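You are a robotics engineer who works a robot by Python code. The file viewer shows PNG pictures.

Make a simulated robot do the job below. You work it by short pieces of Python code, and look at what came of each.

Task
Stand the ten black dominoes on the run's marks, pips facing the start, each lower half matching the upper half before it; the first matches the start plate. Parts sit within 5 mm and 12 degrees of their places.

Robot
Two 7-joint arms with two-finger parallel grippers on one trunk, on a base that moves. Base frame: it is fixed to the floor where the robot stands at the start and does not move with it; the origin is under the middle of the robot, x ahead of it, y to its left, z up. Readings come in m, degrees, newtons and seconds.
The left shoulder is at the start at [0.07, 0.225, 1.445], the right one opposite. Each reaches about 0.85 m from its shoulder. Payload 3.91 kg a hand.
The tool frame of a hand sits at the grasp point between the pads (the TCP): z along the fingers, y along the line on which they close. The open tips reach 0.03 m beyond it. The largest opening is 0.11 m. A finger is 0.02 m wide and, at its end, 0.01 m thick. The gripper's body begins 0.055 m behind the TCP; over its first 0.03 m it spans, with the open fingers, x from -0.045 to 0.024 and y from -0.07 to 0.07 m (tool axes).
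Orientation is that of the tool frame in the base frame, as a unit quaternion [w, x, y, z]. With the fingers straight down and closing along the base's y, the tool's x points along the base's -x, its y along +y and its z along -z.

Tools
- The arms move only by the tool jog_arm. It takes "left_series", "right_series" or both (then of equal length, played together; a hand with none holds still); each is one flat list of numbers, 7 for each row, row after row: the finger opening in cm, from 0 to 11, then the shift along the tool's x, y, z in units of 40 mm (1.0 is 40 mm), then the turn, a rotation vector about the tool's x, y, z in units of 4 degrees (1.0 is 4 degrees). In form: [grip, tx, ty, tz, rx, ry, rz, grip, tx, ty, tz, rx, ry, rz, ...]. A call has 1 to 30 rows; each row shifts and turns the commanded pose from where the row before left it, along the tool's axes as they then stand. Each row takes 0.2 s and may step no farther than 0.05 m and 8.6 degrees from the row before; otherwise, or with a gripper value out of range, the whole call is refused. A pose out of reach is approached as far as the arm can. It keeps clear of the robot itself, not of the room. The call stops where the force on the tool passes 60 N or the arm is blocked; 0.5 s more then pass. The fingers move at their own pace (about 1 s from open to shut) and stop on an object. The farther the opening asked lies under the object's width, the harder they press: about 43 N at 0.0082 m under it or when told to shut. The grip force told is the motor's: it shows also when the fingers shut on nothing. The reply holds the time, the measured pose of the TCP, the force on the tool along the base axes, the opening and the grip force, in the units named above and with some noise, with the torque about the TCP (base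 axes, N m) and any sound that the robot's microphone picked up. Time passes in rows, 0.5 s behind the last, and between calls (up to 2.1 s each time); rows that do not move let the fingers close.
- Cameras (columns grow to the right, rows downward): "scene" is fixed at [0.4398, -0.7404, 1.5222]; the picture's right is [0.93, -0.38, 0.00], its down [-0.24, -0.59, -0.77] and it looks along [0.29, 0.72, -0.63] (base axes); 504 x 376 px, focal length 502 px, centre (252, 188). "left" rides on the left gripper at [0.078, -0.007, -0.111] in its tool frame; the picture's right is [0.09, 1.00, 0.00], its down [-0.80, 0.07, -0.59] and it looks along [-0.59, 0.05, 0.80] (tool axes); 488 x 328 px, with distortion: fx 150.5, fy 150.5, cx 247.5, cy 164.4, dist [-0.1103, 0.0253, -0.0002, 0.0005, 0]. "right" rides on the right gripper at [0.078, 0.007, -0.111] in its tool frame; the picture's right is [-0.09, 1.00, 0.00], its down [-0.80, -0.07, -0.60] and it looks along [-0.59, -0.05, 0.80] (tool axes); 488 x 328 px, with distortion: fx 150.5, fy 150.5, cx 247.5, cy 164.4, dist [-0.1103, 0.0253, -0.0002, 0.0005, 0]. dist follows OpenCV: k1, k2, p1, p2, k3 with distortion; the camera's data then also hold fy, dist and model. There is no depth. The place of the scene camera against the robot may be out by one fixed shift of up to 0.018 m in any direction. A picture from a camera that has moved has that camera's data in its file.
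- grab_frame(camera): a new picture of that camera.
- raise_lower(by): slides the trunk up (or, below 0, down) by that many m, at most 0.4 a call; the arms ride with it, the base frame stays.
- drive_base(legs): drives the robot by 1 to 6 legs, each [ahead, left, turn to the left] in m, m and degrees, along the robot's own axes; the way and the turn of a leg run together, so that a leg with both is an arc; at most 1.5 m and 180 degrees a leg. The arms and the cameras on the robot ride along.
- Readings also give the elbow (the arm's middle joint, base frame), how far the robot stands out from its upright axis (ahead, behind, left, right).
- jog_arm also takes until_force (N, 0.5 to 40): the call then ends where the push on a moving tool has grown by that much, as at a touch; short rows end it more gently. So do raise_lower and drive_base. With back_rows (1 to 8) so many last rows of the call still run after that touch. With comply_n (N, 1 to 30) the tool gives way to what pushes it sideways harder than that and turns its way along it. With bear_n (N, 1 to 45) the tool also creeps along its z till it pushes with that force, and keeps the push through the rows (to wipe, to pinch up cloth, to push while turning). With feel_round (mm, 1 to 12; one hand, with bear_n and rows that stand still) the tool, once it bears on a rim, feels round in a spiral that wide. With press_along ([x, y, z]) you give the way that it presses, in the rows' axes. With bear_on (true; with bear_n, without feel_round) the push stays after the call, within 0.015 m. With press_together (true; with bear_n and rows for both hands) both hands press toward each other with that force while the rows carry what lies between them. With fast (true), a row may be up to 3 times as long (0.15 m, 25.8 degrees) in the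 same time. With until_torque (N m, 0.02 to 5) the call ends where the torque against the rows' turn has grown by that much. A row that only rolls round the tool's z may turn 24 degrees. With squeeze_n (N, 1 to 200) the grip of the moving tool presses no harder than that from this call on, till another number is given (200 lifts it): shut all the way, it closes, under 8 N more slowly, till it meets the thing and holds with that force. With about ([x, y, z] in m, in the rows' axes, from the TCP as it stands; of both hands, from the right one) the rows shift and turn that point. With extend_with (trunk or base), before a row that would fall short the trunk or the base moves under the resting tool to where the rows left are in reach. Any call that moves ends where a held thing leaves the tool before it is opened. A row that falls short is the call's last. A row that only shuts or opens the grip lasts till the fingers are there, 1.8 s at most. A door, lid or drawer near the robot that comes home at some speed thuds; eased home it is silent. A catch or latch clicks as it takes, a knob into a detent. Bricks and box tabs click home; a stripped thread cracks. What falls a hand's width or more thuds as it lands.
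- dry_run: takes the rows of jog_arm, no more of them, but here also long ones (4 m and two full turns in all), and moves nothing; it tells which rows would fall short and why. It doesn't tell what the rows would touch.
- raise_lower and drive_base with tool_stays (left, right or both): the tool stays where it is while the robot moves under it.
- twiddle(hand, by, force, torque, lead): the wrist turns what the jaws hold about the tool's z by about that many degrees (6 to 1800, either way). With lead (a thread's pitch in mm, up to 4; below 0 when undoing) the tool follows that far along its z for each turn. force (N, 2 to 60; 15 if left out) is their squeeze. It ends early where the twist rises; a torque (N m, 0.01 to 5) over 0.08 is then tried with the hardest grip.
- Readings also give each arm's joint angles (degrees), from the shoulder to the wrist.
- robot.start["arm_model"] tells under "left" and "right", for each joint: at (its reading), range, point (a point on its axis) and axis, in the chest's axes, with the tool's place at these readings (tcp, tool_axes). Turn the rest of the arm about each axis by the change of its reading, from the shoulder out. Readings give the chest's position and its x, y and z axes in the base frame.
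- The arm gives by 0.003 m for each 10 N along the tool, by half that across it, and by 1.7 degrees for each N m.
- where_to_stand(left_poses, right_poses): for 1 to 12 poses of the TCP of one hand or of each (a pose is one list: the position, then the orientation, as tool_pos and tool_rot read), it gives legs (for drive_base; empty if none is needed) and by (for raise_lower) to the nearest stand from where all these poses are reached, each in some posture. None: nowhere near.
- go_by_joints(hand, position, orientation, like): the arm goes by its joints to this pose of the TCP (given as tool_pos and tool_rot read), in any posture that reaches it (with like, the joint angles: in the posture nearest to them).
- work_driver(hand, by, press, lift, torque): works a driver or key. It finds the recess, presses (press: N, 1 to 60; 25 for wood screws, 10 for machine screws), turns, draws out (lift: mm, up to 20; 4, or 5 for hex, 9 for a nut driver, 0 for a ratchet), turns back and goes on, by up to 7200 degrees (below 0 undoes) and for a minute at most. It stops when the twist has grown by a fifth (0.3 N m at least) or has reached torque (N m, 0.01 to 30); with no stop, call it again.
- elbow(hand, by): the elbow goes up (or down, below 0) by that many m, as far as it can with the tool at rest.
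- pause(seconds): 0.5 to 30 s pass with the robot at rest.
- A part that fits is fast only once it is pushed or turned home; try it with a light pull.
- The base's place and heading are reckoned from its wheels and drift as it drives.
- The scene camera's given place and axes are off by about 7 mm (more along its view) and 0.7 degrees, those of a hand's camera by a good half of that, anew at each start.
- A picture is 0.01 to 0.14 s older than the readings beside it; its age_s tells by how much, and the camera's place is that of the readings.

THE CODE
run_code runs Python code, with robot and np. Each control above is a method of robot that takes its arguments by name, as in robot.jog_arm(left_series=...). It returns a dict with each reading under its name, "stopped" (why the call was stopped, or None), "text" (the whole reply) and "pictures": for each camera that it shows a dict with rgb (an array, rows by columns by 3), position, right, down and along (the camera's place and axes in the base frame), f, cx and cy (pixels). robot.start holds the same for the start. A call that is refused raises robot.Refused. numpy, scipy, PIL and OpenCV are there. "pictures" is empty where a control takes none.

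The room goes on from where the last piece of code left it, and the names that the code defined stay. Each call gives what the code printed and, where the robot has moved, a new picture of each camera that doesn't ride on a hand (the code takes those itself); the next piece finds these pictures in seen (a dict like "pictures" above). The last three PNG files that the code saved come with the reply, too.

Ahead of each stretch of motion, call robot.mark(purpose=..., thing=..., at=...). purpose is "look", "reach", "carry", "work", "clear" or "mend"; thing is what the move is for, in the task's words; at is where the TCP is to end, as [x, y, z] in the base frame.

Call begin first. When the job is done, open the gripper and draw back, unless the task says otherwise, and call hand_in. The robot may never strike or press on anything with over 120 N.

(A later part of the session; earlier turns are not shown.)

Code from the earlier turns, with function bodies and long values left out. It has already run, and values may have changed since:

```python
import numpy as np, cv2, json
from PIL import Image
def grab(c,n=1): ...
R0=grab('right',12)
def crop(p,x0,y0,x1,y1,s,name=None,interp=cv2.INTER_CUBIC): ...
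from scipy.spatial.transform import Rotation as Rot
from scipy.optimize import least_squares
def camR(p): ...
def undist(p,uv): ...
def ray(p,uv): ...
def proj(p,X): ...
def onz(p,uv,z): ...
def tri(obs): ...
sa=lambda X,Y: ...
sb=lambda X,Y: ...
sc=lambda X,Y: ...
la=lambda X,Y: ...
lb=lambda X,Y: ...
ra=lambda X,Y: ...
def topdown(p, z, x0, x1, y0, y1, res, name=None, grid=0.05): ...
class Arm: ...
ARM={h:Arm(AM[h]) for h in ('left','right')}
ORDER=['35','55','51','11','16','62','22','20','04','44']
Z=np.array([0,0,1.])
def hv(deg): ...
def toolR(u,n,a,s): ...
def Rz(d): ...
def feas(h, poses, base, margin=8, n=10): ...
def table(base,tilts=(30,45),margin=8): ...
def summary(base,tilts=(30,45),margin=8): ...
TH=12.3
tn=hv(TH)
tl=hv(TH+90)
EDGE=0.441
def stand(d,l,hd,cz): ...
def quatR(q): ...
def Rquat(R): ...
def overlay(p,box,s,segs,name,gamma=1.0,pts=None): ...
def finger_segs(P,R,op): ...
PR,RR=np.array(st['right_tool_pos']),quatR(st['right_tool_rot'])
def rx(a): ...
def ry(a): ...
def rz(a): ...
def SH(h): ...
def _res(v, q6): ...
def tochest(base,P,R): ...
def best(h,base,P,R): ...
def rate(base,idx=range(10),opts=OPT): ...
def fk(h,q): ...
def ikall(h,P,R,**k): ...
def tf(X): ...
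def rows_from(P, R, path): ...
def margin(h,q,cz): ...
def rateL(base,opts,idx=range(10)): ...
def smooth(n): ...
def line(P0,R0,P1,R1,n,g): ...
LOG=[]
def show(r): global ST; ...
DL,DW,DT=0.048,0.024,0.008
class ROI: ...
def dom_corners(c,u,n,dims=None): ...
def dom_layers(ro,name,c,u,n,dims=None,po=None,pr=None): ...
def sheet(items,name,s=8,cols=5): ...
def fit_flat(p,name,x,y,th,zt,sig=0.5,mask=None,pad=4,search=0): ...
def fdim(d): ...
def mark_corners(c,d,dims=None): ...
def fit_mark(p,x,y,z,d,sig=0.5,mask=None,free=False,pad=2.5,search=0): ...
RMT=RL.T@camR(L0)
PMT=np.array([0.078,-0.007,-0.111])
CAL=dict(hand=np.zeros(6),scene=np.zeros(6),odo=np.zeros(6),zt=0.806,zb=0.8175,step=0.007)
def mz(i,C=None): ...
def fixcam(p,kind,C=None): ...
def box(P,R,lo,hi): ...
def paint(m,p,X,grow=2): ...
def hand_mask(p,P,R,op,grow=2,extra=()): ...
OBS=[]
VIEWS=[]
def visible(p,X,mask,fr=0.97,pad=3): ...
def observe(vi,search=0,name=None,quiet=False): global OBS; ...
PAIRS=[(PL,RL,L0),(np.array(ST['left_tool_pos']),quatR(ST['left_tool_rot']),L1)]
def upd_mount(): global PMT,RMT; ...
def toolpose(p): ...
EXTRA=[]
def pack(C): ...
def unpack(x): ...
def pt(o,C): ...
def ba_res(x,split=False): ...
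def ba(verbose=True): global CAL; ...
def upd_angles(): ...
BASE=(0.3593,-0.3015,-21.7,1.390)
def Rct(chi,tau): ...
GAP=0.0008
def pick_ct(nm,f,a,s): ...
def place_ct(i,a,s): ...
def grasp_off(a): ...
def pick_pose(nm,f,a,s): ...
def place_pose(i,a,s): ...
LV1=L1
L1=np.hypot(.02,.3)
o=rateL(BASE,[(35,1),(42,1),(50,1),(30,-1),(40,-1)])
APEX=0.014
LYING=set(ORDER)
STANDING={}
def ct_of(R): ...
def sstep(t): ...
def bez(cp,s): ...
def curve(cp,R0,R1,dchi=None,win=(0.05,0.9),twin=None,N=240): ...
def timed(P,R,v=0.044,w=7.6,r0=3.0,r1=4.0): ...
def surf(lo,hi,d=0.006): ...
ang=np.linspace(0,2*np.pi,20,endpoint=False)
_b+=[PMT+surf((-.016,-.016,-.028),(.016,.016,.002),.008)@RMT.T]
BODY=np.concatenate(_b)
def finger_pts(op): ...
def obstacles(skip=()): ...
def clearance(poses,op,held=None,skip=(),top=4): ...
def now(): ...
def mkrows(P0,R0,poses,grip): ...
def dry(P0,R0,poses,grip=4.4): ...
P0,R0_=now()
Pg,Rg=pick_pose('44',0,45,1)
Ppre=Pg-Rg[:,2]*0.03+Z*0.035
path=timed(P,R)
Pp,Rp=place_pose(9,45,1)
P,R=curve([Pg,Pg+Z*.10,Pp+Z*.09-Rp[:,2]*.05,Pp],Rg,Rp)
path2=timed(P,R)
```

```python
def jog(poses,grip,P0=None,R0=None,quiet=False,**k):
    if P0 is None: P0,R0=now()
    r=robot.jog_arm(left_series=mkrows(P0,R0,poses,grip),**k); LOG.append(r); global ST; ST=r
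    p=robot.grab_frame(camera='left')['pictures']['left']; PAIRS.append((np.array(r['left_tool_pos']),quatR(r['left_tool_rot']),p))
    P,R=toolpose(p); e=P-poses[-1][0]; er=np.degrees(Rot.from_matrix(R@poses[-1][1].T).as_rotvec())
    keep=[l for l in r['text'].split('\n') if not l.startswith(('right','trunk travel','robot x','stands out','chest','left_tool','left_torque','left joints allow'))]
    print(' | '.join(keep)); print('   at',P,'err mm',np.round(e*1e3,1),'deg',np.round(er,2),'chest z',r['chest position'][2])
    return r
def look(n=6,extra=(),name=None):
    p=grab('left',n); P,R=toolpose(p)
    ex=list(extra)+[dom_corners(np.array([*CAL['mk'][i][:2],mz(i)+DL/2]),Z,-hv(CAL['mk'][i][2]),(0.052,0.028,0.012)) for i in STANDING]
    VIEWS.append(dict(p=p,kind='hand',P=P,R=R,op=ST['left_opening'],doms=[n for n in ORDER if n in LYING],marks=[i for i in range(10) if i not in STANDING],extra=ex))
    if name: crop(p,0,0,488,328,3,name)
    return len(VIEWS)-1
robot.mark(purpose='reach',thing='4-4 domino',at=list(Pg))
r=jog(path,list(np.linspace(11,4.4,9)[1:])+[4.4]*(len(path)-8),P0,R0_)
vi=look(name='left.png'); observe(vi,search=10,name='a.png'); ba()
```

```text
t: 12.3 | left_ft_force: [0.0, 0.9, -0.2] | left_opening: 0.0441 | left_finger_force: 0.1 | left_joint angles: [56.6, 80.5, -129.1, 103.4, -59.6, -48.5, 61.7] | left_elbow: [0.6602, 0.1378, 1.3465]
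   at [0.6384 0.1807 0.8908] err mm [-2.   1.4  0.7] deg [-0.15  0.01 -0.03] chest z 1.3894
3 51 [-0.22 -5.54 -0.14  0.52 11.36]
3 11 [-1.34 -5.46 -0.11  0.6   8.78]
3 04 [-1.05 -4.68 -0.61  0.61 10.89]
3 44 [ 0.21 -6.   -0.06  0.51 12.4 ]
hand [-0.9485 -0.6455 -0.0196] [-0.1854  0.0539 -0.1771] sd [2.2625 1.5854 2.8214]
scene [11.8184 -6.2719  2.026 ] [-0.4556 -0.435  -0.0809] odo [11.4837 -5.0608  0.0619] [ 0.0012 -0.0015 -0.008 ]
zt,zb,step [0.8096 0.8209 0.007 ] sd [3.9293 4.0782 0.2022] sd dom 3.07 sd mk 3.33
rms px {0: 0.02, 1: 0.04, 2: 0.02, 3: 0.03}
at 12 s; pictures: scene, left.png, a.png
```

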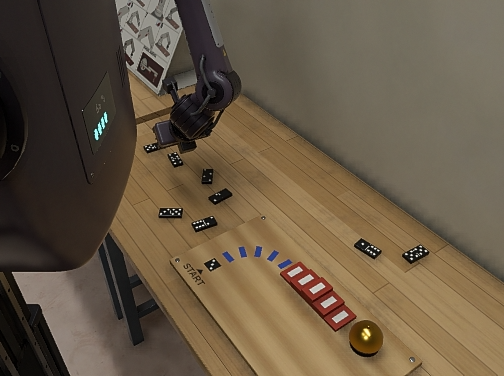

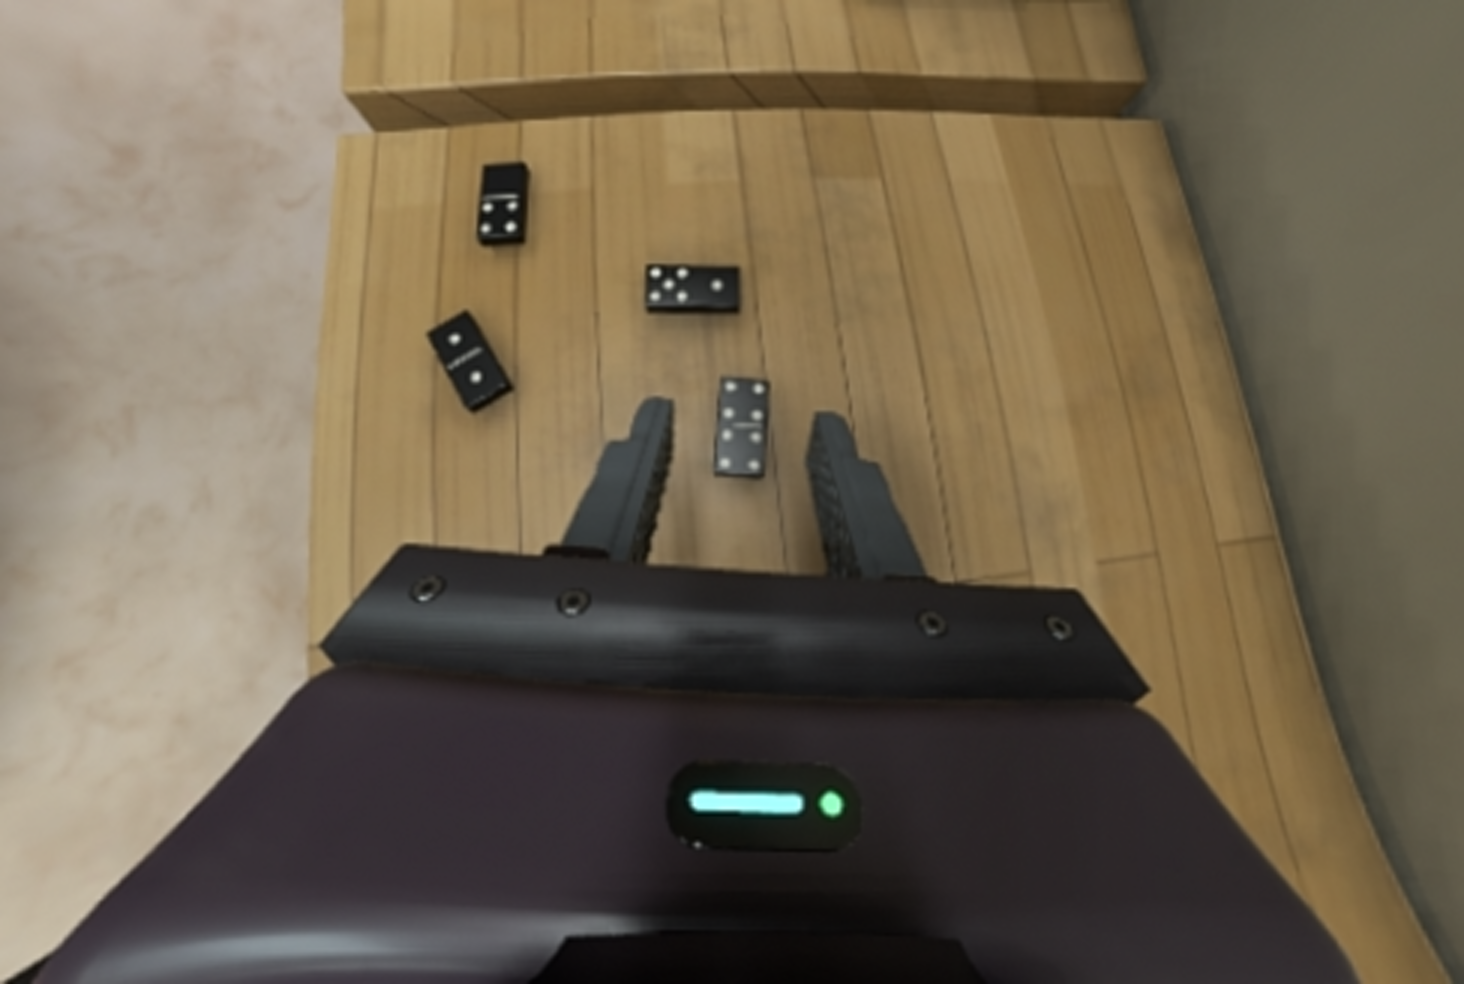

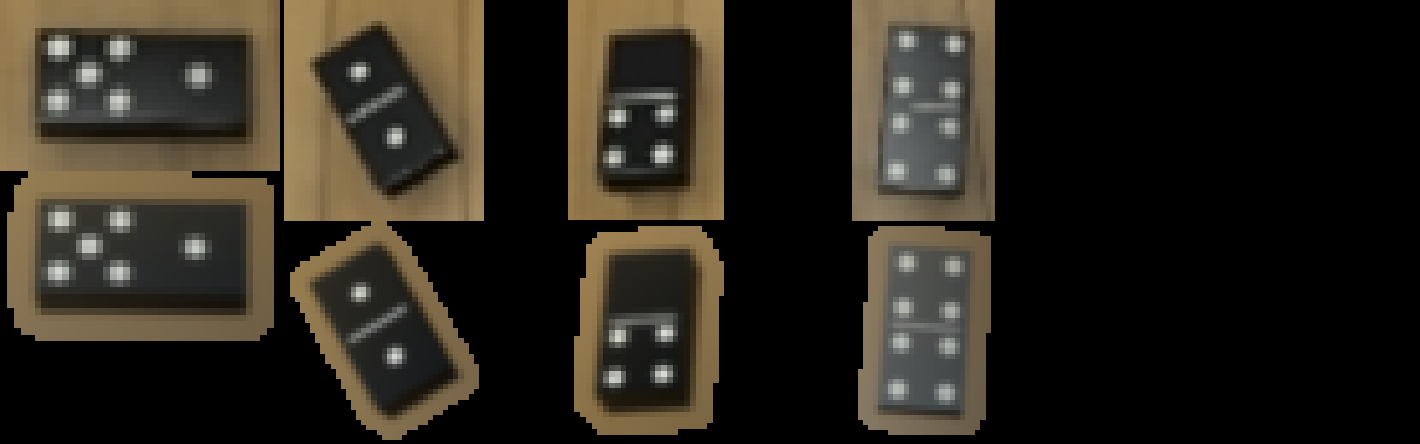

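```python
V=VIEWS[-1]; p=fixcam(V['p'],'hand')
overlay(p,(180,115,315,200),10,finger_segs(V['P'],V['R'],0.044),'a.png',0.6)
V=VIEWS[2]; p=fixcam(V['p'],'hand')
a=overlay(p,(140,120,210,190),10,finger_segs(V['P'],V['R'],0.11),None,0.6); b=overlay(p,(285,120,355,190),10,finger_segs(V['P'],V['R'],0.11),None,0.6)
Image.fromarray(np.concatenate([a,b],1)).save('b.png')
print(now()[0])
```

```text
[0.6384 0.1807 0.8908]
at 12 s; pictures: a.png, b.png
```

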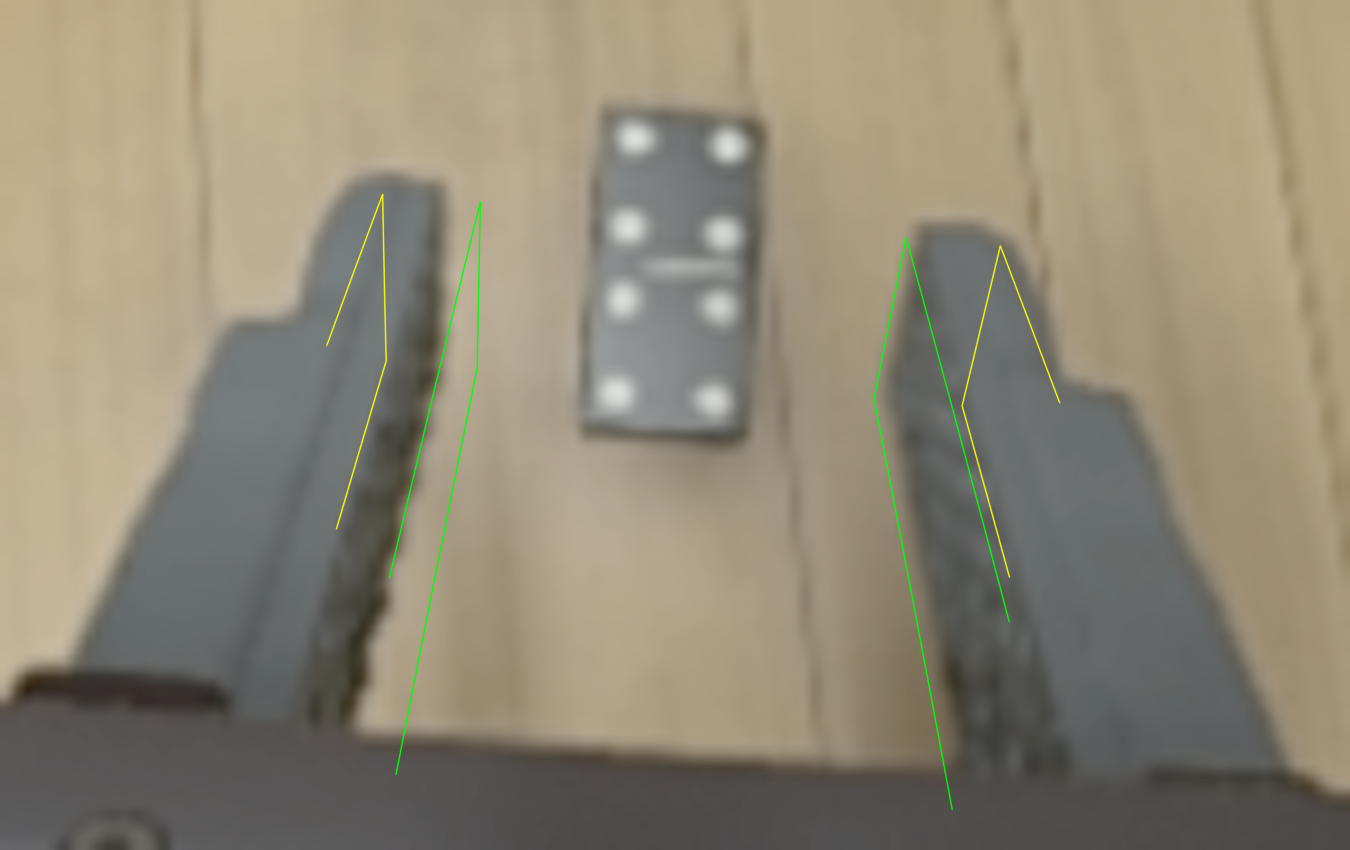

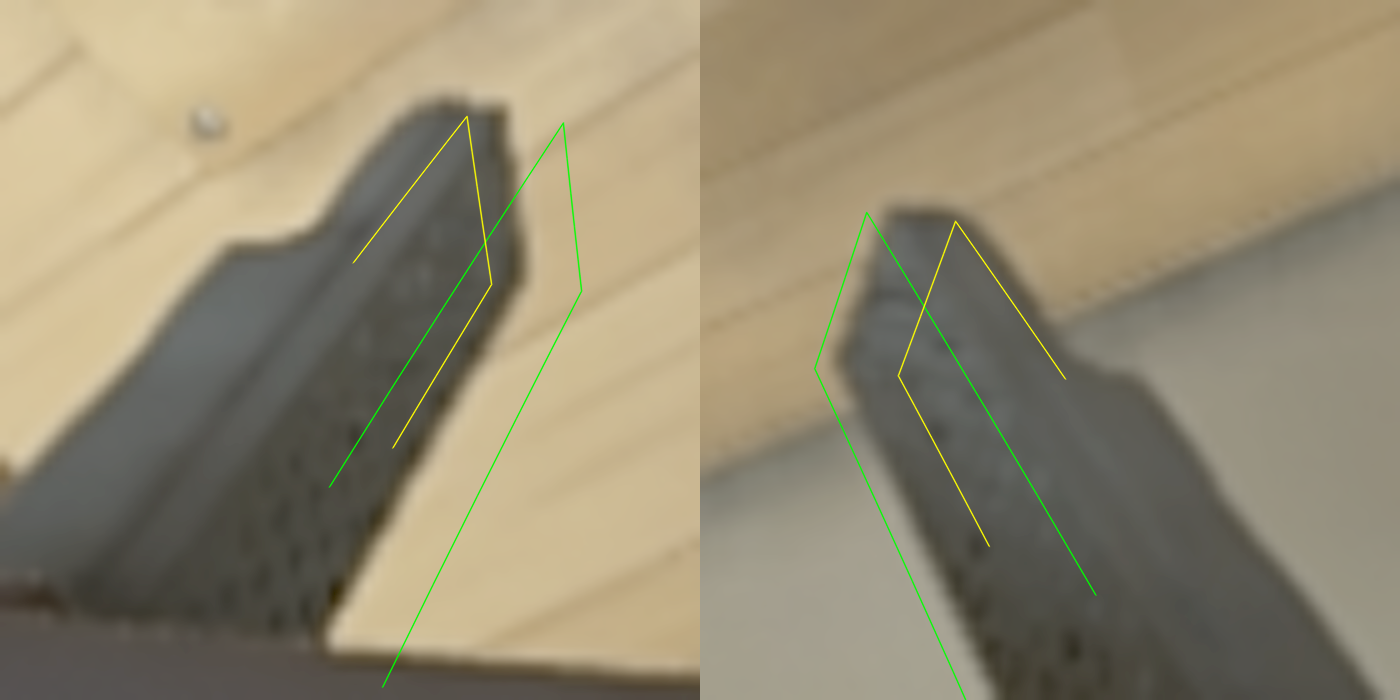

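```python
TIPS=[(0.044,-1,1,(224.2,133.4)),(0.044,1,1,(271.8,137.7)),(0.044,1,-1,(269.0,153.5)),(0.044,-1,-1,(223.8,150.0)),
      (0.11,-1,1,(190.5,130.6)),(0.11,-1,-1,(192.5,147.5)),(0.11,1,1,(303.6,140.8)),(0.11,1,-1,(298.6,155.7))]
PT=dict(LV1); PT['position']=PMT; PT['right'],PT['down'],PT['along']=RMT.T
def tips_res(C,full=False):
    PT['position']=PMT; PT['right'],PT['down'],PT['along']=RMT.T
    p=fixcam(PT,'hand',C)
    def pr(o): return (proj(p,np.array([(sx*(0.01+o[2]),sy*(op/2+o[0]),0.03+o[1]) for op,sy,sx,uv in TIPS]))-np.array([t[3] for t in TIPS])).ravel()/0.4
    r0=pr(np.zeros(3)); J=np.stack([(pr(np.eye(3)[k]*1e-3)-r0)/1e-3 for k in range(3)],1); Wp=np.diag(1/np.array([0.002,0.001,0.0005]))
    A=np.concatenate([J,Wp]); b=np.concatenate([r0,np.zeros(3)]); o=-np.linalg.lstsq(A,b,rcond=None)[0]
    return o if full else A@o+b
EXTRA[:]=[tips_res]; ba(); print(tips_res(CAL,True),tips_res(CAL))
for vi in range(len(VIEWS)): observe(vi,quiet=True)
ba(); upd_angles(); print(CAL['dom']['44'])
```

```text
hand [0.2047 0.4146 6.3208] [-0.0863  0.1396 -0.3372] sd [0.6815 0.7952 1.4177]
scene [16.9168 -5.5841  1.6352] [-0.6352 -0.5543 -0.1965] odo [ 8.1066 -6.7974  0.0149] [ 0.0008 -0.0001  0.0288]
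zt,zb,step [0.8026 0.814  0.0071] sd [2.4595 2.683  0.1819] sd dom 2.05 sd mk 1.22
rms px {0: 0.03, 1: 0.04, 2: 0.03, 3: 0.02}
[ 0.002   0.0001 -0.0005] [-0.6733 -0.0459  0.7222 -0.3554 -0.5409  0.0331  0.0974 -0.326   0.2395  0.6754  0.5403 -0.03    0.163  -0.3817 -0.4492  0.8719  0.9758  0.1035 -1.0693]
hand [0.1871 0.4185 6.3262] [-0.0864  0.1449 -0.3318] sd [0.6816 0.795  1.4172]
scene [16.6025 -5.7366  1.3997] [-0.6421 -0.5365 -0.1988] odo [ 8.1733 -6.8175  0.0128] [0.0008 0.0002 0.0305]
zt,zb,step [0.8026 0.814  0.0071] sd [2.4595 2.6835 0.182 ] sd dom 2.05 sd mk 1.22
rms px {0: 0.03, 1: 0.04, 2: 0.03, 3: 0.02}
[  0.6381   0.2223 -85.8841]
at 12 s; pictures: none, as the robot has not moved
```

```python
Pg,Rg=pick_pose('44',0,45,1); P0,R0_=now(); CMD=path[-1]
Pn=Pg+Z*0.007
P,R=curve([P0,P0*0.5+Pn*0.5+Z*0.005,Pn+Z*0.012,Pn],R0_,Rg); path=timed(P,R,v=0.02,r0=2,r1=3); print(len(path),clearance(path,0.046))
r=jog(path,4.4,P0,R0_)
vi=look(name='left.png'); observe(vi,name='a.png'); ba()
```

```text
6 [(7.8, 'finger', 'table', '5/6'), (11.0, 'finger', '44', '5/6'), (36.3, 'finger', '22', '5/6'), (45.1, 'body', '22', '5/6')]
t: 13.9 | left_ft_force: [0.7, -0.1, 0.1] | left_opening: 0.0441 | left_finger_force: 0.0 | left_joint angles: [46.5, 71.8, -126.1, 91.7, -51.0, -44.6, 59.7] | left_elbow: [0.6736, 0.1159, 1.3053]
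   at [0.6396 0.1948 0.8394] err mm [-0.5  0.6  0.7] deg [-0.1   0.02 -0.23] chest z 1.3889
4 51 [-0.31  2.91  0.17  0.54 11.78]
4 11 [-1.07  2.23 -0.06  0.6  10.42]
4 04 [-1.35  2.94 -0.37  0.58 10.37]
4 44 [ 0.13  2.27 -0.05  0.48 16.02]
hand [-0.2622  3.3352  4.8686] [ 0.662   0.2859 -0.1357] sd [0.5043 0.7735 1.376 ]
scene [19.543  -9.5978 13.5937] [-0.624  -0.78    0.0743] odo [17.1839 -8.5997  0.4282] [ 0.0033 -0.0153  0.0316]
zt,zb,step [0.8092 0.822  0.0069] sd [1.8173 2.2026 0.1752] sd dom 1.59 sd mk 1.06
rms px {0: 0.09, 1: 0.17, 2: 0.05, 3: 0.41, 4: 0.27}
at 14 s; pictures: scene, left.png, a.png
```

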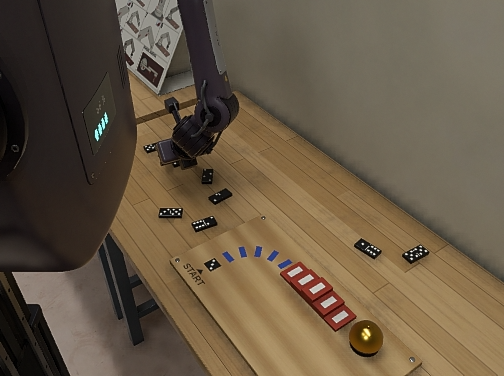

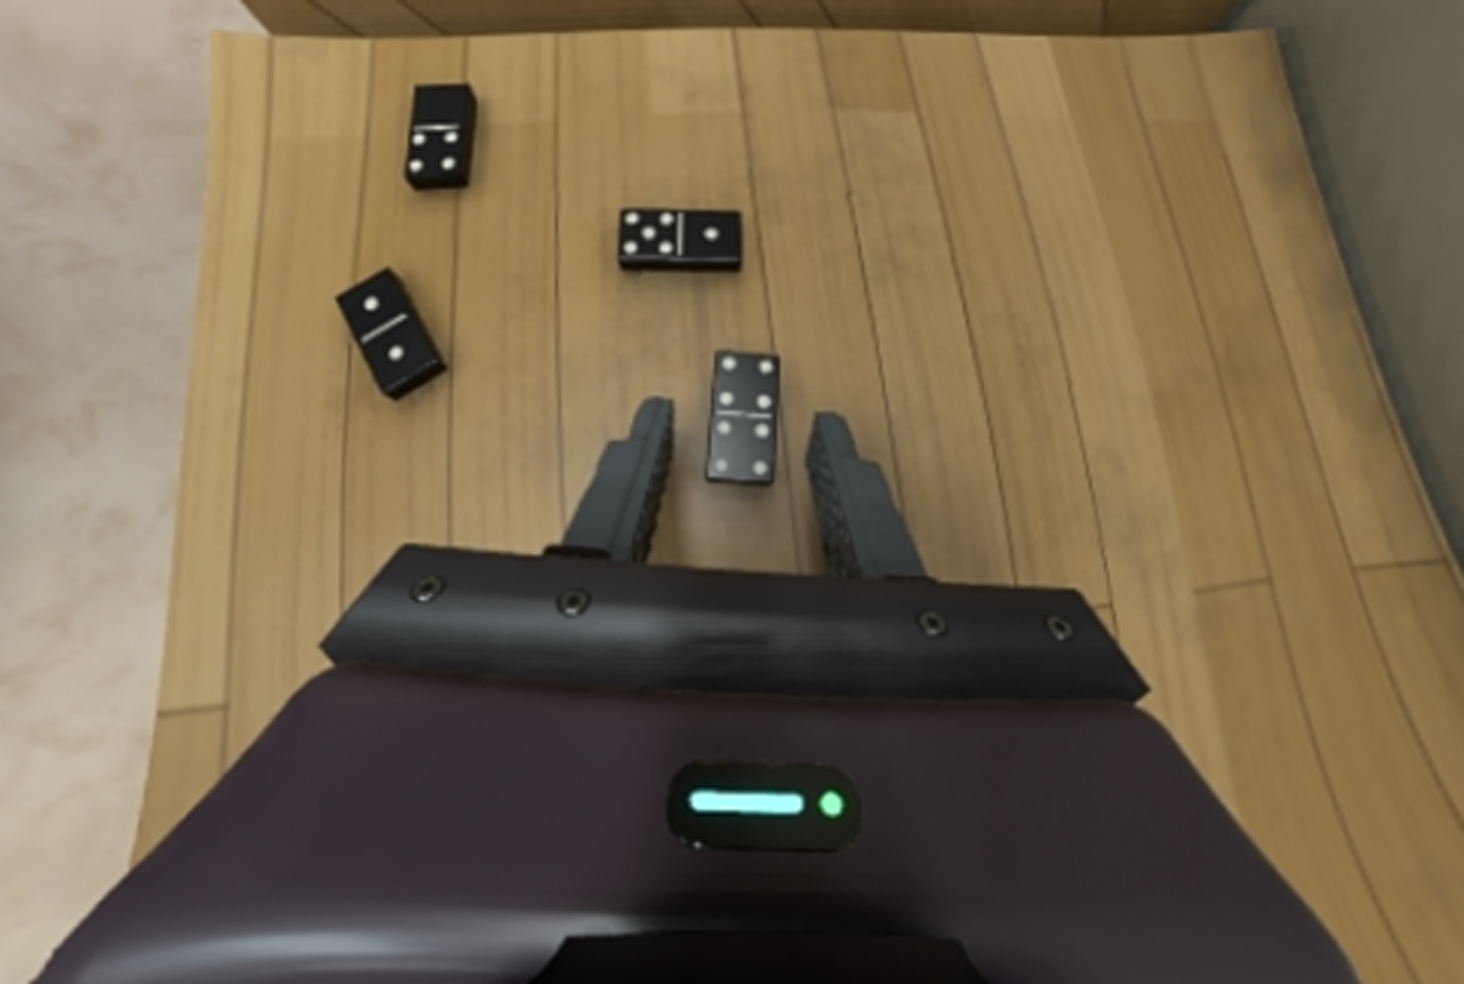

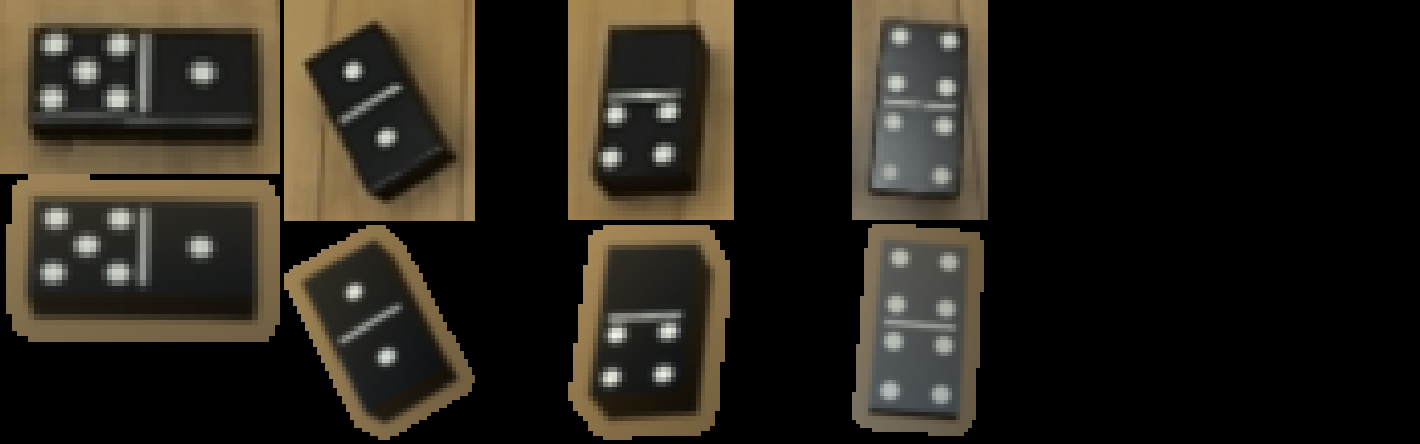

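```python
for P_,R_,p in PAIRS: print(R_.T@(p['position']-P_)*1e3,np.degrees(Rot.from_matrix(RMT.T@R_.T@camR(p)).as_rotvec()))
for V in VIEWS[3:]: print(V['p']['position'],V['p']['along'],V['p']['age_s'])
for k in range(4):
    p=grab('left',1); q=fixcam(p,'hand'); x,y,th=CAL['dom']['44']; v,e,_,_=fit_flat(q,'44',x,y,th,CAL['zt']); print(p['age_s'],p['position'],v)
print(ba_res(pack(CAL),True))
for r in LOG[-2:]: print(r['text'])
```

```text
[  78.7141   -7.0632 -110.2859] [ 0.0485 -0.0358  0.0672]
[  77.702    -7.7218 -110.8589] [-0.0485  0.0358 -0.0672]
[  77.3269   -9.5746 -110.1984] [-0.193   0.0567  0.017 ]
[  79.6807   -8.5239 -111.5519] [-0.219   0.1054 -0.0792]
[0.6328 0.1575 1.0244] [ 0.0418  0.1523 -0.9875] 0.034
[0.6341 0.1715 0.973 ] [ 0.0413  0.1533 -0.9873] 0.03
0.03 [0.6341 0.1715 0.973 ] [638.1561 221.8674 -86.2206   0.4871]
0.03 [0.6341 0.1715 0.973 ] [638.1559 221.8682 -86.2182   0.4886]
0.03 [0.6341 0.1715 0.973 ] [638.1537 221.87   -86.2268   0.4829]
0.03 [0.6341 0.1715 0.973 ] [638.1568 221.8671 -86.2229   0.4872]
{0: array([[-0.    ,  0.    ],
       [-0.0508,  0.0524],
       [-0.0807, -0.0083],
       [ 0.3324, -0.0175],
       [ 0.0409,  0.1142],
       [-0.    ,  0.    ],
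       [-0.1656, -0.1496],
       [-0.    ,  0.    ],
       [ 0.1328,  0.0915],
       [-0.224 ,  0.0106],
       [-0.    ,  0.    ],
       [-0.    ,  0.    ],
       [-0.1302, -0.0272],
       [-0.0306, -0.0562],
       [-0.0311,  0.0608],
       [ 0.0373, -0.0191],
       [ 0.0341, -0.001 ],
       [ 0.056 ,  0.0002],
       [ 0.0372,  0.0133],
       [ 0.0296, -0.0267]]), 1: array([[-0.0114, -0.0107],
       [ 0.039 ,  0.0132],
       [-0.2515,  0.3098],
       [ 0.1331, -0.2638],
       [ 0.0039,  0.1645]]), 2: array([[ 0.0304,  0.0942],
       [ 0.119 , -0.0374],
       [-0.0301,  0.0844],
       [-0.0429,  0.0195],
       [ 0.0406,  0.0302],
       [-0.0095, -0.0341],
       [ 0.0045, -0.0323],
       [ 0.0099, -0.0565],
       [ 0.0205, -0.0421],
       [-0.0215, -0.033 ]]), 3: array([[ 0.0984, -0.6072],
       [ 0.0881, -0.5904],
       [-0.007 , -0.4376],
       [ 0.151 , -0.6308]]), 4: array([[-0.0373,  0.3996],
       [-0.2379,  0.2482],
       [ 0.0526,  0.3753],
       [-0.0659,  0.4104]])}
t: 12.3
left_tool_pos: [0.6406, 0.1814, 0.8918]
left_tool_rot: [-0.28, 0.631, 0.674, 0.261]
left_ft_force: [0.0, 0.9, -0.2]
left_torque: [-0.02, 0.03, -0.01]
left_opening: 0.0441
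left_finger_force: 0.1
left_joint angles: [56.6, 80.5, -129.1, 103.4, -59.6, -48.5, 61.7]
left_elbow: [0.6602, 0.1378, 1.3465]
right_tool_pos: [0.3622, -0.6911, 0.796]
right_tool_rot: [-0.001, 0.188, 0.982, 0.0]
right_ft_force: [-0.9, -0.7, 0.2]
right_torque: [-0.01, -0.02, -0.02]
right_opening: 0.1101
right_finger_force: 0.1
right_joint angles: [-40.1, -7.7, 34.9, 103.7, -35.9, -61.2, 0.4]
right_elbow: [0.1864, -0.4404, 1.1491]
left joints allow a turn about the tool's z of: [230.0, -110.0]
trunk travel left (down, up): [-0.885, 0.055]
robot x, y, heading: [0.3584, -0.3022, -21.5]
stands out: [0.265, 0.265, 0.591, 0.431]
chest position: [0.3581, -0.2994, 1.3894]
chest axes: [[0.9292, -0.3697, -0.0008], [0.3696, 0.9292, -0.0012], [0.0012, 0.0008, 1.0]]
t: 13.9
left_tool_pos: [0.6407, 0.1948, 0.8378]
left_tool_rot: [-0.281, 0.631, 0.674, 0.261]
left_ft_force: [0.7, -0.1, 0.1]
left_torque: [0.02, 0.01, 0.01]
left_opening: 0.0441
left_finger_force: 0.0
left_joint angles: [46.5, 71.8, -126.1, 91.7, -51.0, -44.6, 59.7]
left_elbow: [0.6736, 0.1159, 1.3053]
right_tool_pos: [0.3624, -0.6912, 0.796]
right_tool_rot: [-0.001, 0.188, 0.982, 0.0]
right_ft_force: [-0.2, -0.2, -0.1]
right_torque: [-0.02, 0.0, -0.02]
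right_opening: 0.1101
right_finger_force: 0.0
right_joint angles: [-40.1, -7.8, 35.0, 103.8, -36.0, -61.3, 0.4]
right_elbow: [0.1864, -0.4404, 1.1491]
left joints allow a turn about the tool's z of: [240.0, -120.0]
trunk travel left (down, up): [-0.885, 0.055]
robot x, y, heading: [0.3584, -0.3022, -21.5]
stands out: [0.265, 0.265, 0.603, 0.431]
chest position: [0.3582, -0.2994, 1.3889]
chest axes: [[0.9292, -0.3696, -0.0009], [0.3696, 0.9292, -0.0012], [0.0013, 0.0008, 1.0]]
at 14 s; pictures: none, as the robot has not moved
```

```python
import copy
pr=robot.grab_frame(camera='right')['pictures']['right']; Rr=quatR(ST['right_tool_rot'])
print('right cam in tool',RR.T@(R0['position']-PR)*1e3,Rr.T@(pr['position']-ST['right_tool_pos'])*1e3,pr['position'])
CALs=copy.deepcopy(CAL); keep=[V['p'] for V in VIEWS]
for V,(P_,R_,p) in zip(VIEWS[1:],PAIRS):
    q=dict(V['p']); q['position']=P_+R_@PMT; q['right'],q['down'],q['along']=(R_@RMT).T; V['p']=q
ba(); print(np.sum(ba_res(pack(CAL))**2))
for V,p in zip(VIEWS,keep): V['p']=p
CAL=CALs; print(np.sum(ba_res(pack(CAL))**2))
for r,(P_,R_,p) in zip([robot.start,LOG[2],LOG[3],LOG[4]],PAIRS):
    q=np.radians(r['left_joint angles']); pp,RR_,*_=ARM['left'].fk(q); A=np.array(r['chest axes']).T; w=A@pp[0]+r['chest position']
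    print('fk',w,'read',P_,'cam',toolpose(p)[0])
```

```text
right cam in tool [  78.1381    7.8219 -110.96  ] [  76.4456    7.1082 -109.1527] [ 0.2942 -0.6564  0.9053]
hand [0.8491 0.803  6.2722] [-0.0034 -0.0925 -0.2766] sd [0.4953 0.6182 1.3202]
scene [15.4683 -3.3776  4.6693] [-0.4409 -0.4772 -0.0458] odo [ 9.1888 -4.0054  0.0707] [ 0.0014 -0.0015 -0.0527]
zt,zb,step [0.8045 0.8156 0.007 ] sd [1.6528 1.969  0.1732] sd dom 1.33 sd mk 0.96
rms px {0: 0.03, 1: 0.07, 2: 0.03, 3: 0.18, 4: 0.12}
26.691633455378486
90.72958797153863
fk [0.4048 0.2666 1.102 ] read [0.4075 0.2669 1.1004] cam [0.4068 0.2669 1.0998]
fk [ 0.8297 -0.2053  1.0467] read [ 0.8338 -0.2035  1.0452] cam [ 0.8341 -0.2041  1.0453]
fk [0.6355 0.1811 0.8922] read [0.6406 0.1814 0.8918] cam [0.6384 0.1807 0.8908]
fk [0.6364 0.1935 0.8395] read [0.6407 0.1948 0.8378] cam [0.6396 0.1948 0.8394]
at 14 s; pictures: none, as the robot has not moved
```

```python
PMT=np.array([0.078,-0.007,-0.111]); RMT=Rot.from_matrix(np.array([R.T@camR(p) for P,R,p in PAIRS])).mean().as_matrix()
def now(): return np.array(ST['left_tool_pos']),quatR(ST['left_tool_rot'])
def mount(p,P,R):
    q=dict(p); q['position']=P+R@PMT; q['right'],q['down'],q['along']=(R@RMT).T; return q
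for V,(P_,R_,p) in zip(VIEWS[1:],PAIRS): V['p']=mount(V['p'],P_,R_); V['P'],V['R']=P_,R_
def look(n=5,extra=(),name=None):
    P,R=now(); p=mount(grab('left',n),P,R)
    ex=list(extra)+[dom_corners(np.array([*CAL['mk'][i][:2],mz(i)+DL/2]),Z,-hv(CAL['mk'][i][2]),(0.052,0.028,0.012)) for i in STANDING]
    VIEWS.append(dict(p=p,kind='hand',P=P,R=R,op=ST['left_opening']+0.004,doms=[n for n in ORDER if n in LYING],marks=[i for i in range(10) if i not in STANDING],extra=ex))
    if name: crop(p,0,0,488,328,3,name)
    return len(VIEWS)-1
def jog(poses,grip,P0=None,R0=None,**k):
    if P0 is None: P0,R0=now()
    r=robot.jog_arm(left_series=mkrows(P0,R0,poses,grip),**k); LOG.append(r); global ST; ST=r
    P,R=now(); e=P-poses[-1][0]; er=np.degrees(Rot.from_matrix(R@poses[-1][1].T).as_rotvec())
    keep=[l for l in r['text'].split('\n') if not l.startswith(('right','trunk travel','robot x','stands out','chest','left_tool','left_torque','left joints allow'))]
    print(' | '.join(keep)); print('   at',P,'err mm',np.round(e*1e3,1),'deg',np.round(er,2),'chest z',r['chest position'][2])
    return r
WH={}
def prep():
    WH.clear()
    for vi,V in enumerate(VIEWS):
        oo=[o for o in OBS if o['v']==vi]
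        if not oo: continue
        p=fixcam(V['p'],V['kind']); X=np.array([pt(o,CAL) for o in oo]); u0=proj(p,X).ravel()
        cov=np.diag(np.repeat([o.get('sg',0.18 if o['t']=='d' else 0.13) for o in oo],2)**2)
        if V['kind']!='scene':
            for k in range(3):
                e=np.eye(3)[k]; j=proj(p,X+e*0.0004).ravel()-u0; cov+=np.outer(j,j)
                j=proj(p,X+np.cross(e*np.radians(0.1),X-V['P'])).ravel()-u0; cov+=np.outer(j,j)
        WH[vi]=(oo,np.linalg.cholesky(np.linalg.inv(cov)).T,np.array([o['uv'] for o in oo]))
def ba_res(x,split=False):
    C=unpack(x); out=[]; per={}
    for vi,(oo,W,uv) in WH.items():
        V=VIEWS[vi]; e=proj(fixcam(V['p'],V['kind'],C),np.array([pt(o,C) for o in oo]))-uv; per[vi]=e; out.append(W@e.ravel())
    if split: return per
    out+=[x[:3]/0.004,x[3:6]/0.007,x[6:9]/0.015,x[9:12]/0.012,x[12:14]/0.01,[x[14]/0.0005],x[15:17]/0.0005,[x[17]/0.01],[(x[20]-0.007)/0.001]]
    for f in EXTRA: out.append(np.atleast_1d(f(C)))
    return np.concatenate(out)
_ba=ba
def ba(verbose=True): prep(); _ba(verbose)
ba()
for vi in range(len(VIEWS)): observe(vi,quiet=True)
ba(); upd_angles()
Pg,Rg=pick_pose('44',0,45,1); P0,R0_=now(); print(Pg,P0,np.degrees(Rot.from_matrix(Rg@R0_.T).as_rotvec()))
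zs=np.arange(P0[2]-0.0008,Pg[2]-0.0055,-0.0008)
path=[(np.array([*(P0[:2]+(Pg[:2]-P0[:2])*min(1,(k+1)/3)),z]),Rg) for k,z in enumerate(zs)]; print(len(path))
r=jog(path,4.4,until_force=2.5); print(r['stopped'])
```

```text
hand [ 0.0757 -0.0768  6.9502] [-0.0748  0.0791 -0.2544] sd [0.6344 0.7449 1.3905]
scene [15.7253 -3.5193  2.8918] [-0.4916 -0.4664 -0.1153] odo [ 7.0852 -4.0442 -0.0087] [ 0.0007  0.0015 -0.0919]
zt,zb,step [0.8026 0.8138 0.007 ] sd [2.1464 2.4038 0.1637] sd dom 1.96 sd mk 1.27
rms px {0: 0.02, 1: 0.05, 2: 0.04, 3: 0.22, 4: 0.2}
hand [ 0.075  -0.0714  6.9756] [-0.0687  0.0793 -0.2541] sd [0.6342 0.744  1.3893]
scene [15.7523 -3.4788  2.8773] [-0.4913 -0.4684 -0.1129] odo [ 7.0568 -4.0354 -0.0099] [ 0.0007  0.0013 -0.0883]
zt,zb,step [0.8025 0.8137 0.007 ] sd [2.1404 2.3986 0.1637] sd dom 1.95 sd mk 1.27
rms px {0: 0.02, 1: 0.04, 2: 0.04, 3: 0.22, 4: 0.19}
[0.6416 0.1959 0.8316] [0.6407 0.1948 0.8378] [-0.103  -0.1675  0.0721]
14
t: 17.4 | left_ft_force: [-0.1, -0.4, 0.4] | left_opening: 0.0441 | left_finger_force: 0.0 | left_joint angles: [45.2, 69.9, -125.9, 89.2, -49.9, -43.6, 59.7] | left_elbow: [0.6808, 0.1112, 1.296] | stopped in row 14 (left hand): the force on the tool changed by as much as was asked; the commanded pose now lies on the row's line, as far along as the tool got
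   at [0.6414 0.1947 0.8276] err mm [-0.2 -1.2  1. ] deg [ 0.03  0.09 -0.1 ] chest z 1.3889
stopped in row 14 (left hand): the force on the tool changed by as much as was asked; the commanded pose now lies on the row's line, as far along as the tool got
at 17 s; pictures: scene
```

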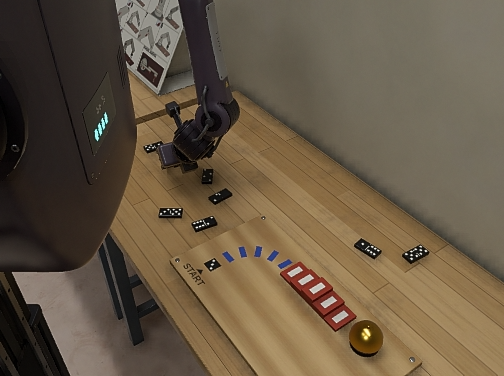

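```python
ZTOUCH=now()[0][2]-0.04*np.sqrt(.5); print(ZTOUCH)
vi=look(name='left.png'); observe(vi,name='a.png'); ba()
EXTRA[:]=[tips_res,lambda C:(C['zt']-(ZTOUCH+0.0003))/0.0007]; ba()
for vi in range(len(VIEWS)): observe(vi,quiet=True)
ba(); upd_angles(); print(tips_res(CAL,True),np.sum(ba_res(pack(CAL))**2))
Pg,Rg=pick_pose('44',0,45,1); print(Pg,now()[0],CAL['dom']['44'],ct_of(now()[1]))
```

```text
0.7993157287525381
5 51 [-0.86 -0.8  -0.11  0.55 11.76]
5 11 [-0.43 -0.62 -0.04  0.63 10.84]
5 04 [-0.52 -1.05  0.13  0.59 10.92]
5 44 [-1.07 -0.56 -0.04  0.47 16.89]
hand [ 0.2139 -0.1852  7.0692] [-0.0868  0.0343 -0.2824] sd [0.6239 0.7141 1.3732]
scene [15.7891 -3.0704  1.8122] [-0.4914 -0.4759 -0.1359] odo [ 6.3651 -4.0004 -0.0232] [ 0.0007  0.0018 -0.0692]
zt,zb,step [0.8021 0.8131 0.0071] sd [1.9949 2.2669 0.1627] sd dom 1.84 sd mk 1.23
rms px {0: 0.03, 1: 0.05, 2: 0.05, 3: 0.29, 4: 0.24, 5: 0.44}
hand [ 0.0027 -0.66    8.3087] [-0.1415  0.109  -0.2994] sd [0.5947 0.5971 0.8609]
scene [16.3453 -1.6709  0.3312] [-0.4814 -0.49   -0.1791] odo [ 4.6984 -3.4598 -0.0087] [ 0.0009  0.0011 -0.0761]
zt,zb,step [0.7999 0.8109 0.0071] sd [0.6774 1.1967 0.1628] sd dom 1.35 sd mk 1.15
rms px {0: 0.03, 1: 0.04, 2: 0.06, 3: 0.34, 4: 0.26, 5: 0.44}
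hand [ 0.0046 -0.6849  8.3245] [-0.1483  0.1092 -0.3051] sd [0.5943 0.5975 0.8609]
scene [16.4415 -1.5274  0.3994] [-0.4743 -0.4944 -0.1838] odo [ 4.6192 -3.3763 -0.0026] [ 0.001   0.001  -0.0851]
zt,zb,step [0.7999 0.8109 0.0071] sd [0.6783 1.1971 0.1628] sd dom 1.36 sd mk 1.15
rms px {0: 0.03, 1: 0.04, 2: 0.06, 3: 0.33, 4: 0.27, 5: 0.45}
[ 0.0015  0.0005 -0.0006] 25.66123823587829
[0.6413 0.1966 0.829 ] [0.6414 0.1947 0.8276] [  0.6393   0.2247 -86.0121] (np.float64(93.81087766440822), np.float64(45.036777918202766))
at 17 s; pictures: left.png, a.png
```

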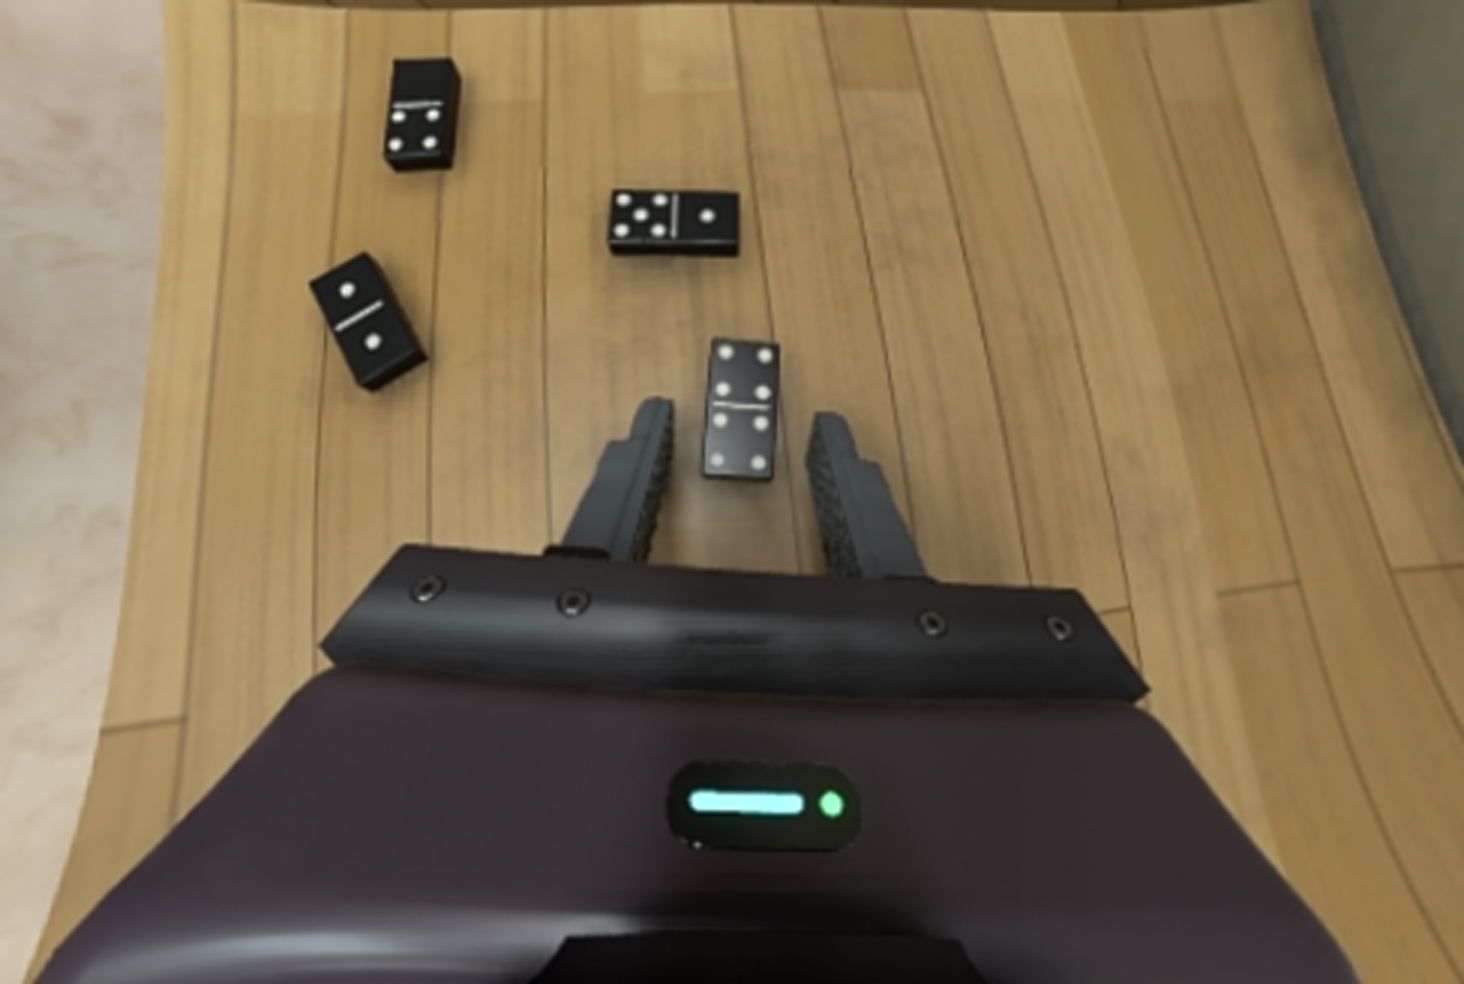

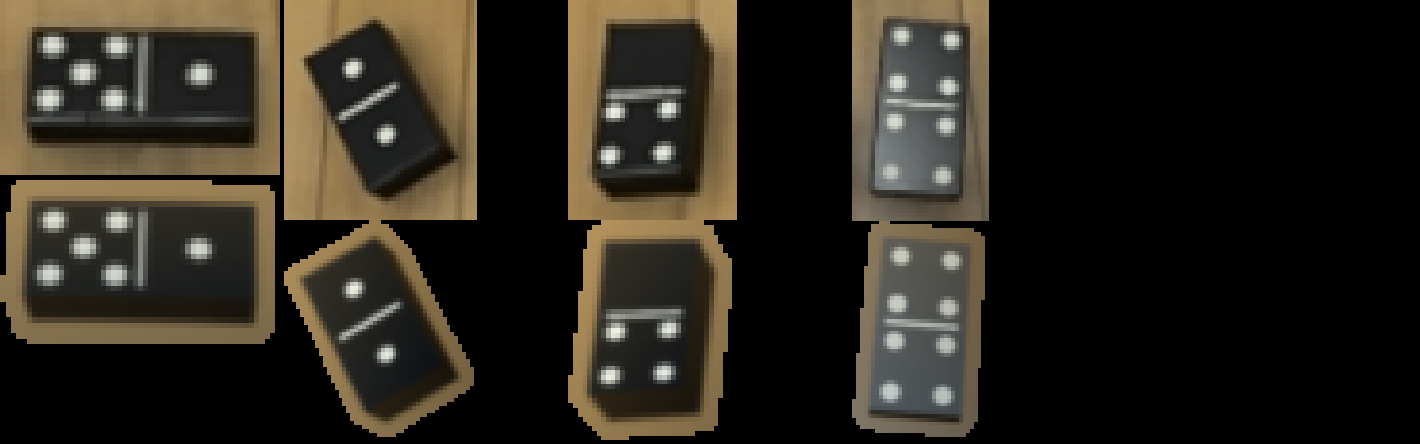

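```python
P0,R0_=now(); Pq=np.array([Pg[0],P0[1]+0.0015,P0[2]+0.0011])
r=jog([(Pq,R0_),(Pq,R0_)],[4.4,0],squeeze_n=18)
I3=np.eye(3)
def nominal_held(a):
    gu,gn=grasp_off(a); R=toolR(np.array([1.,0,0]),Z,a,1); return R.T@np.array([-gu,0,-gn]),R.T   # centre and axes (u,w,n) in the tool frame
def fit_held(nm,c0,A0,name=None,p=None,free=(0,1,2,3,4,5),op=None):
    p=fixcam(mount(p or grab('left',5),np.zeros(3),I3),'hand')
    mask=hand_mask(p,np.zeros(3),I3,0.0245,grow=1); v=np.array([0,0,0,0,0,0,0.5])
    def pose(v): return c0+A0@v[:3]/1e3,A0@Rot.from_rotvec(np.radians(v[3:6])).as_matrix()
    idx=list(free)+[6]
    for it in range(2):
        c,A=pose(v); ro=ROI(p,dom_corners(c,A[:,0],A[:,2]),pad=3,mask=mask)
        def ex(d): e=np.zeros(7); e[idx]=d-100; return e
        def f(v): c,A=pose(v); return ro.solve(dom_layers(ro,nm,c,A[:,0],A[:,2]),v[6])
        r=least_squares(lambda d:f(v+ex(d)),np.full(len(idx),100.),diff_step=5e-4,max_nfev=20,loss='soft_l1',f_scale=15); v=v+ex(r.x)
    c,A=pose(v)
    if name: sheet([(ro,ro.solve(dom_layers(ro,nm,c,A[:,0],A[:,2]),v[6],full=True)[0])],name,cols=1)
    print('held',nm,'du,dw,dn,rot',np.round(v,2),'rms',round(float(np.sqrt(np.mean(r.fun**2))),1))
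    return c,A
PH0=grab('left',5); crop(PH0,180,95,315,200,8,'left.png')
c0,A0=nominal_held(45); H=fit_held('44',c0,A0,'a.png',PH0); H=fit_held('44',c0,A0,None,PH0,free=(0,1,5))
```

```text
t: 19.4 | left_ft_force: [-0.5, 0.2, 0.4] | left_opening: 0.0235 | left_finger_force: 16.1 | left_joint angles: [45.3, 70.3, -125.6, 89.3, -50.1, -43.3, 59.7] | left_elbow: [0.6783, 0.1091, 1.3004]
   at [0.6432 0.1968 0.8299] err mm [1.9 0.6 1.2] deg [-0.03 -0.07  0.58] chest z 1.3889
held 44 du,dw,dn,rot [ 0.76 -0.27  3.91 -0.14 -2.37 -0.32  0.53] rms 17.3
held 44 du,dw,dn,rot [-0.63 -0.01  0.    0.    0.    0.07  0.53] rms 17.8
at 19 s; pictures: scene, left.png, a.png
```

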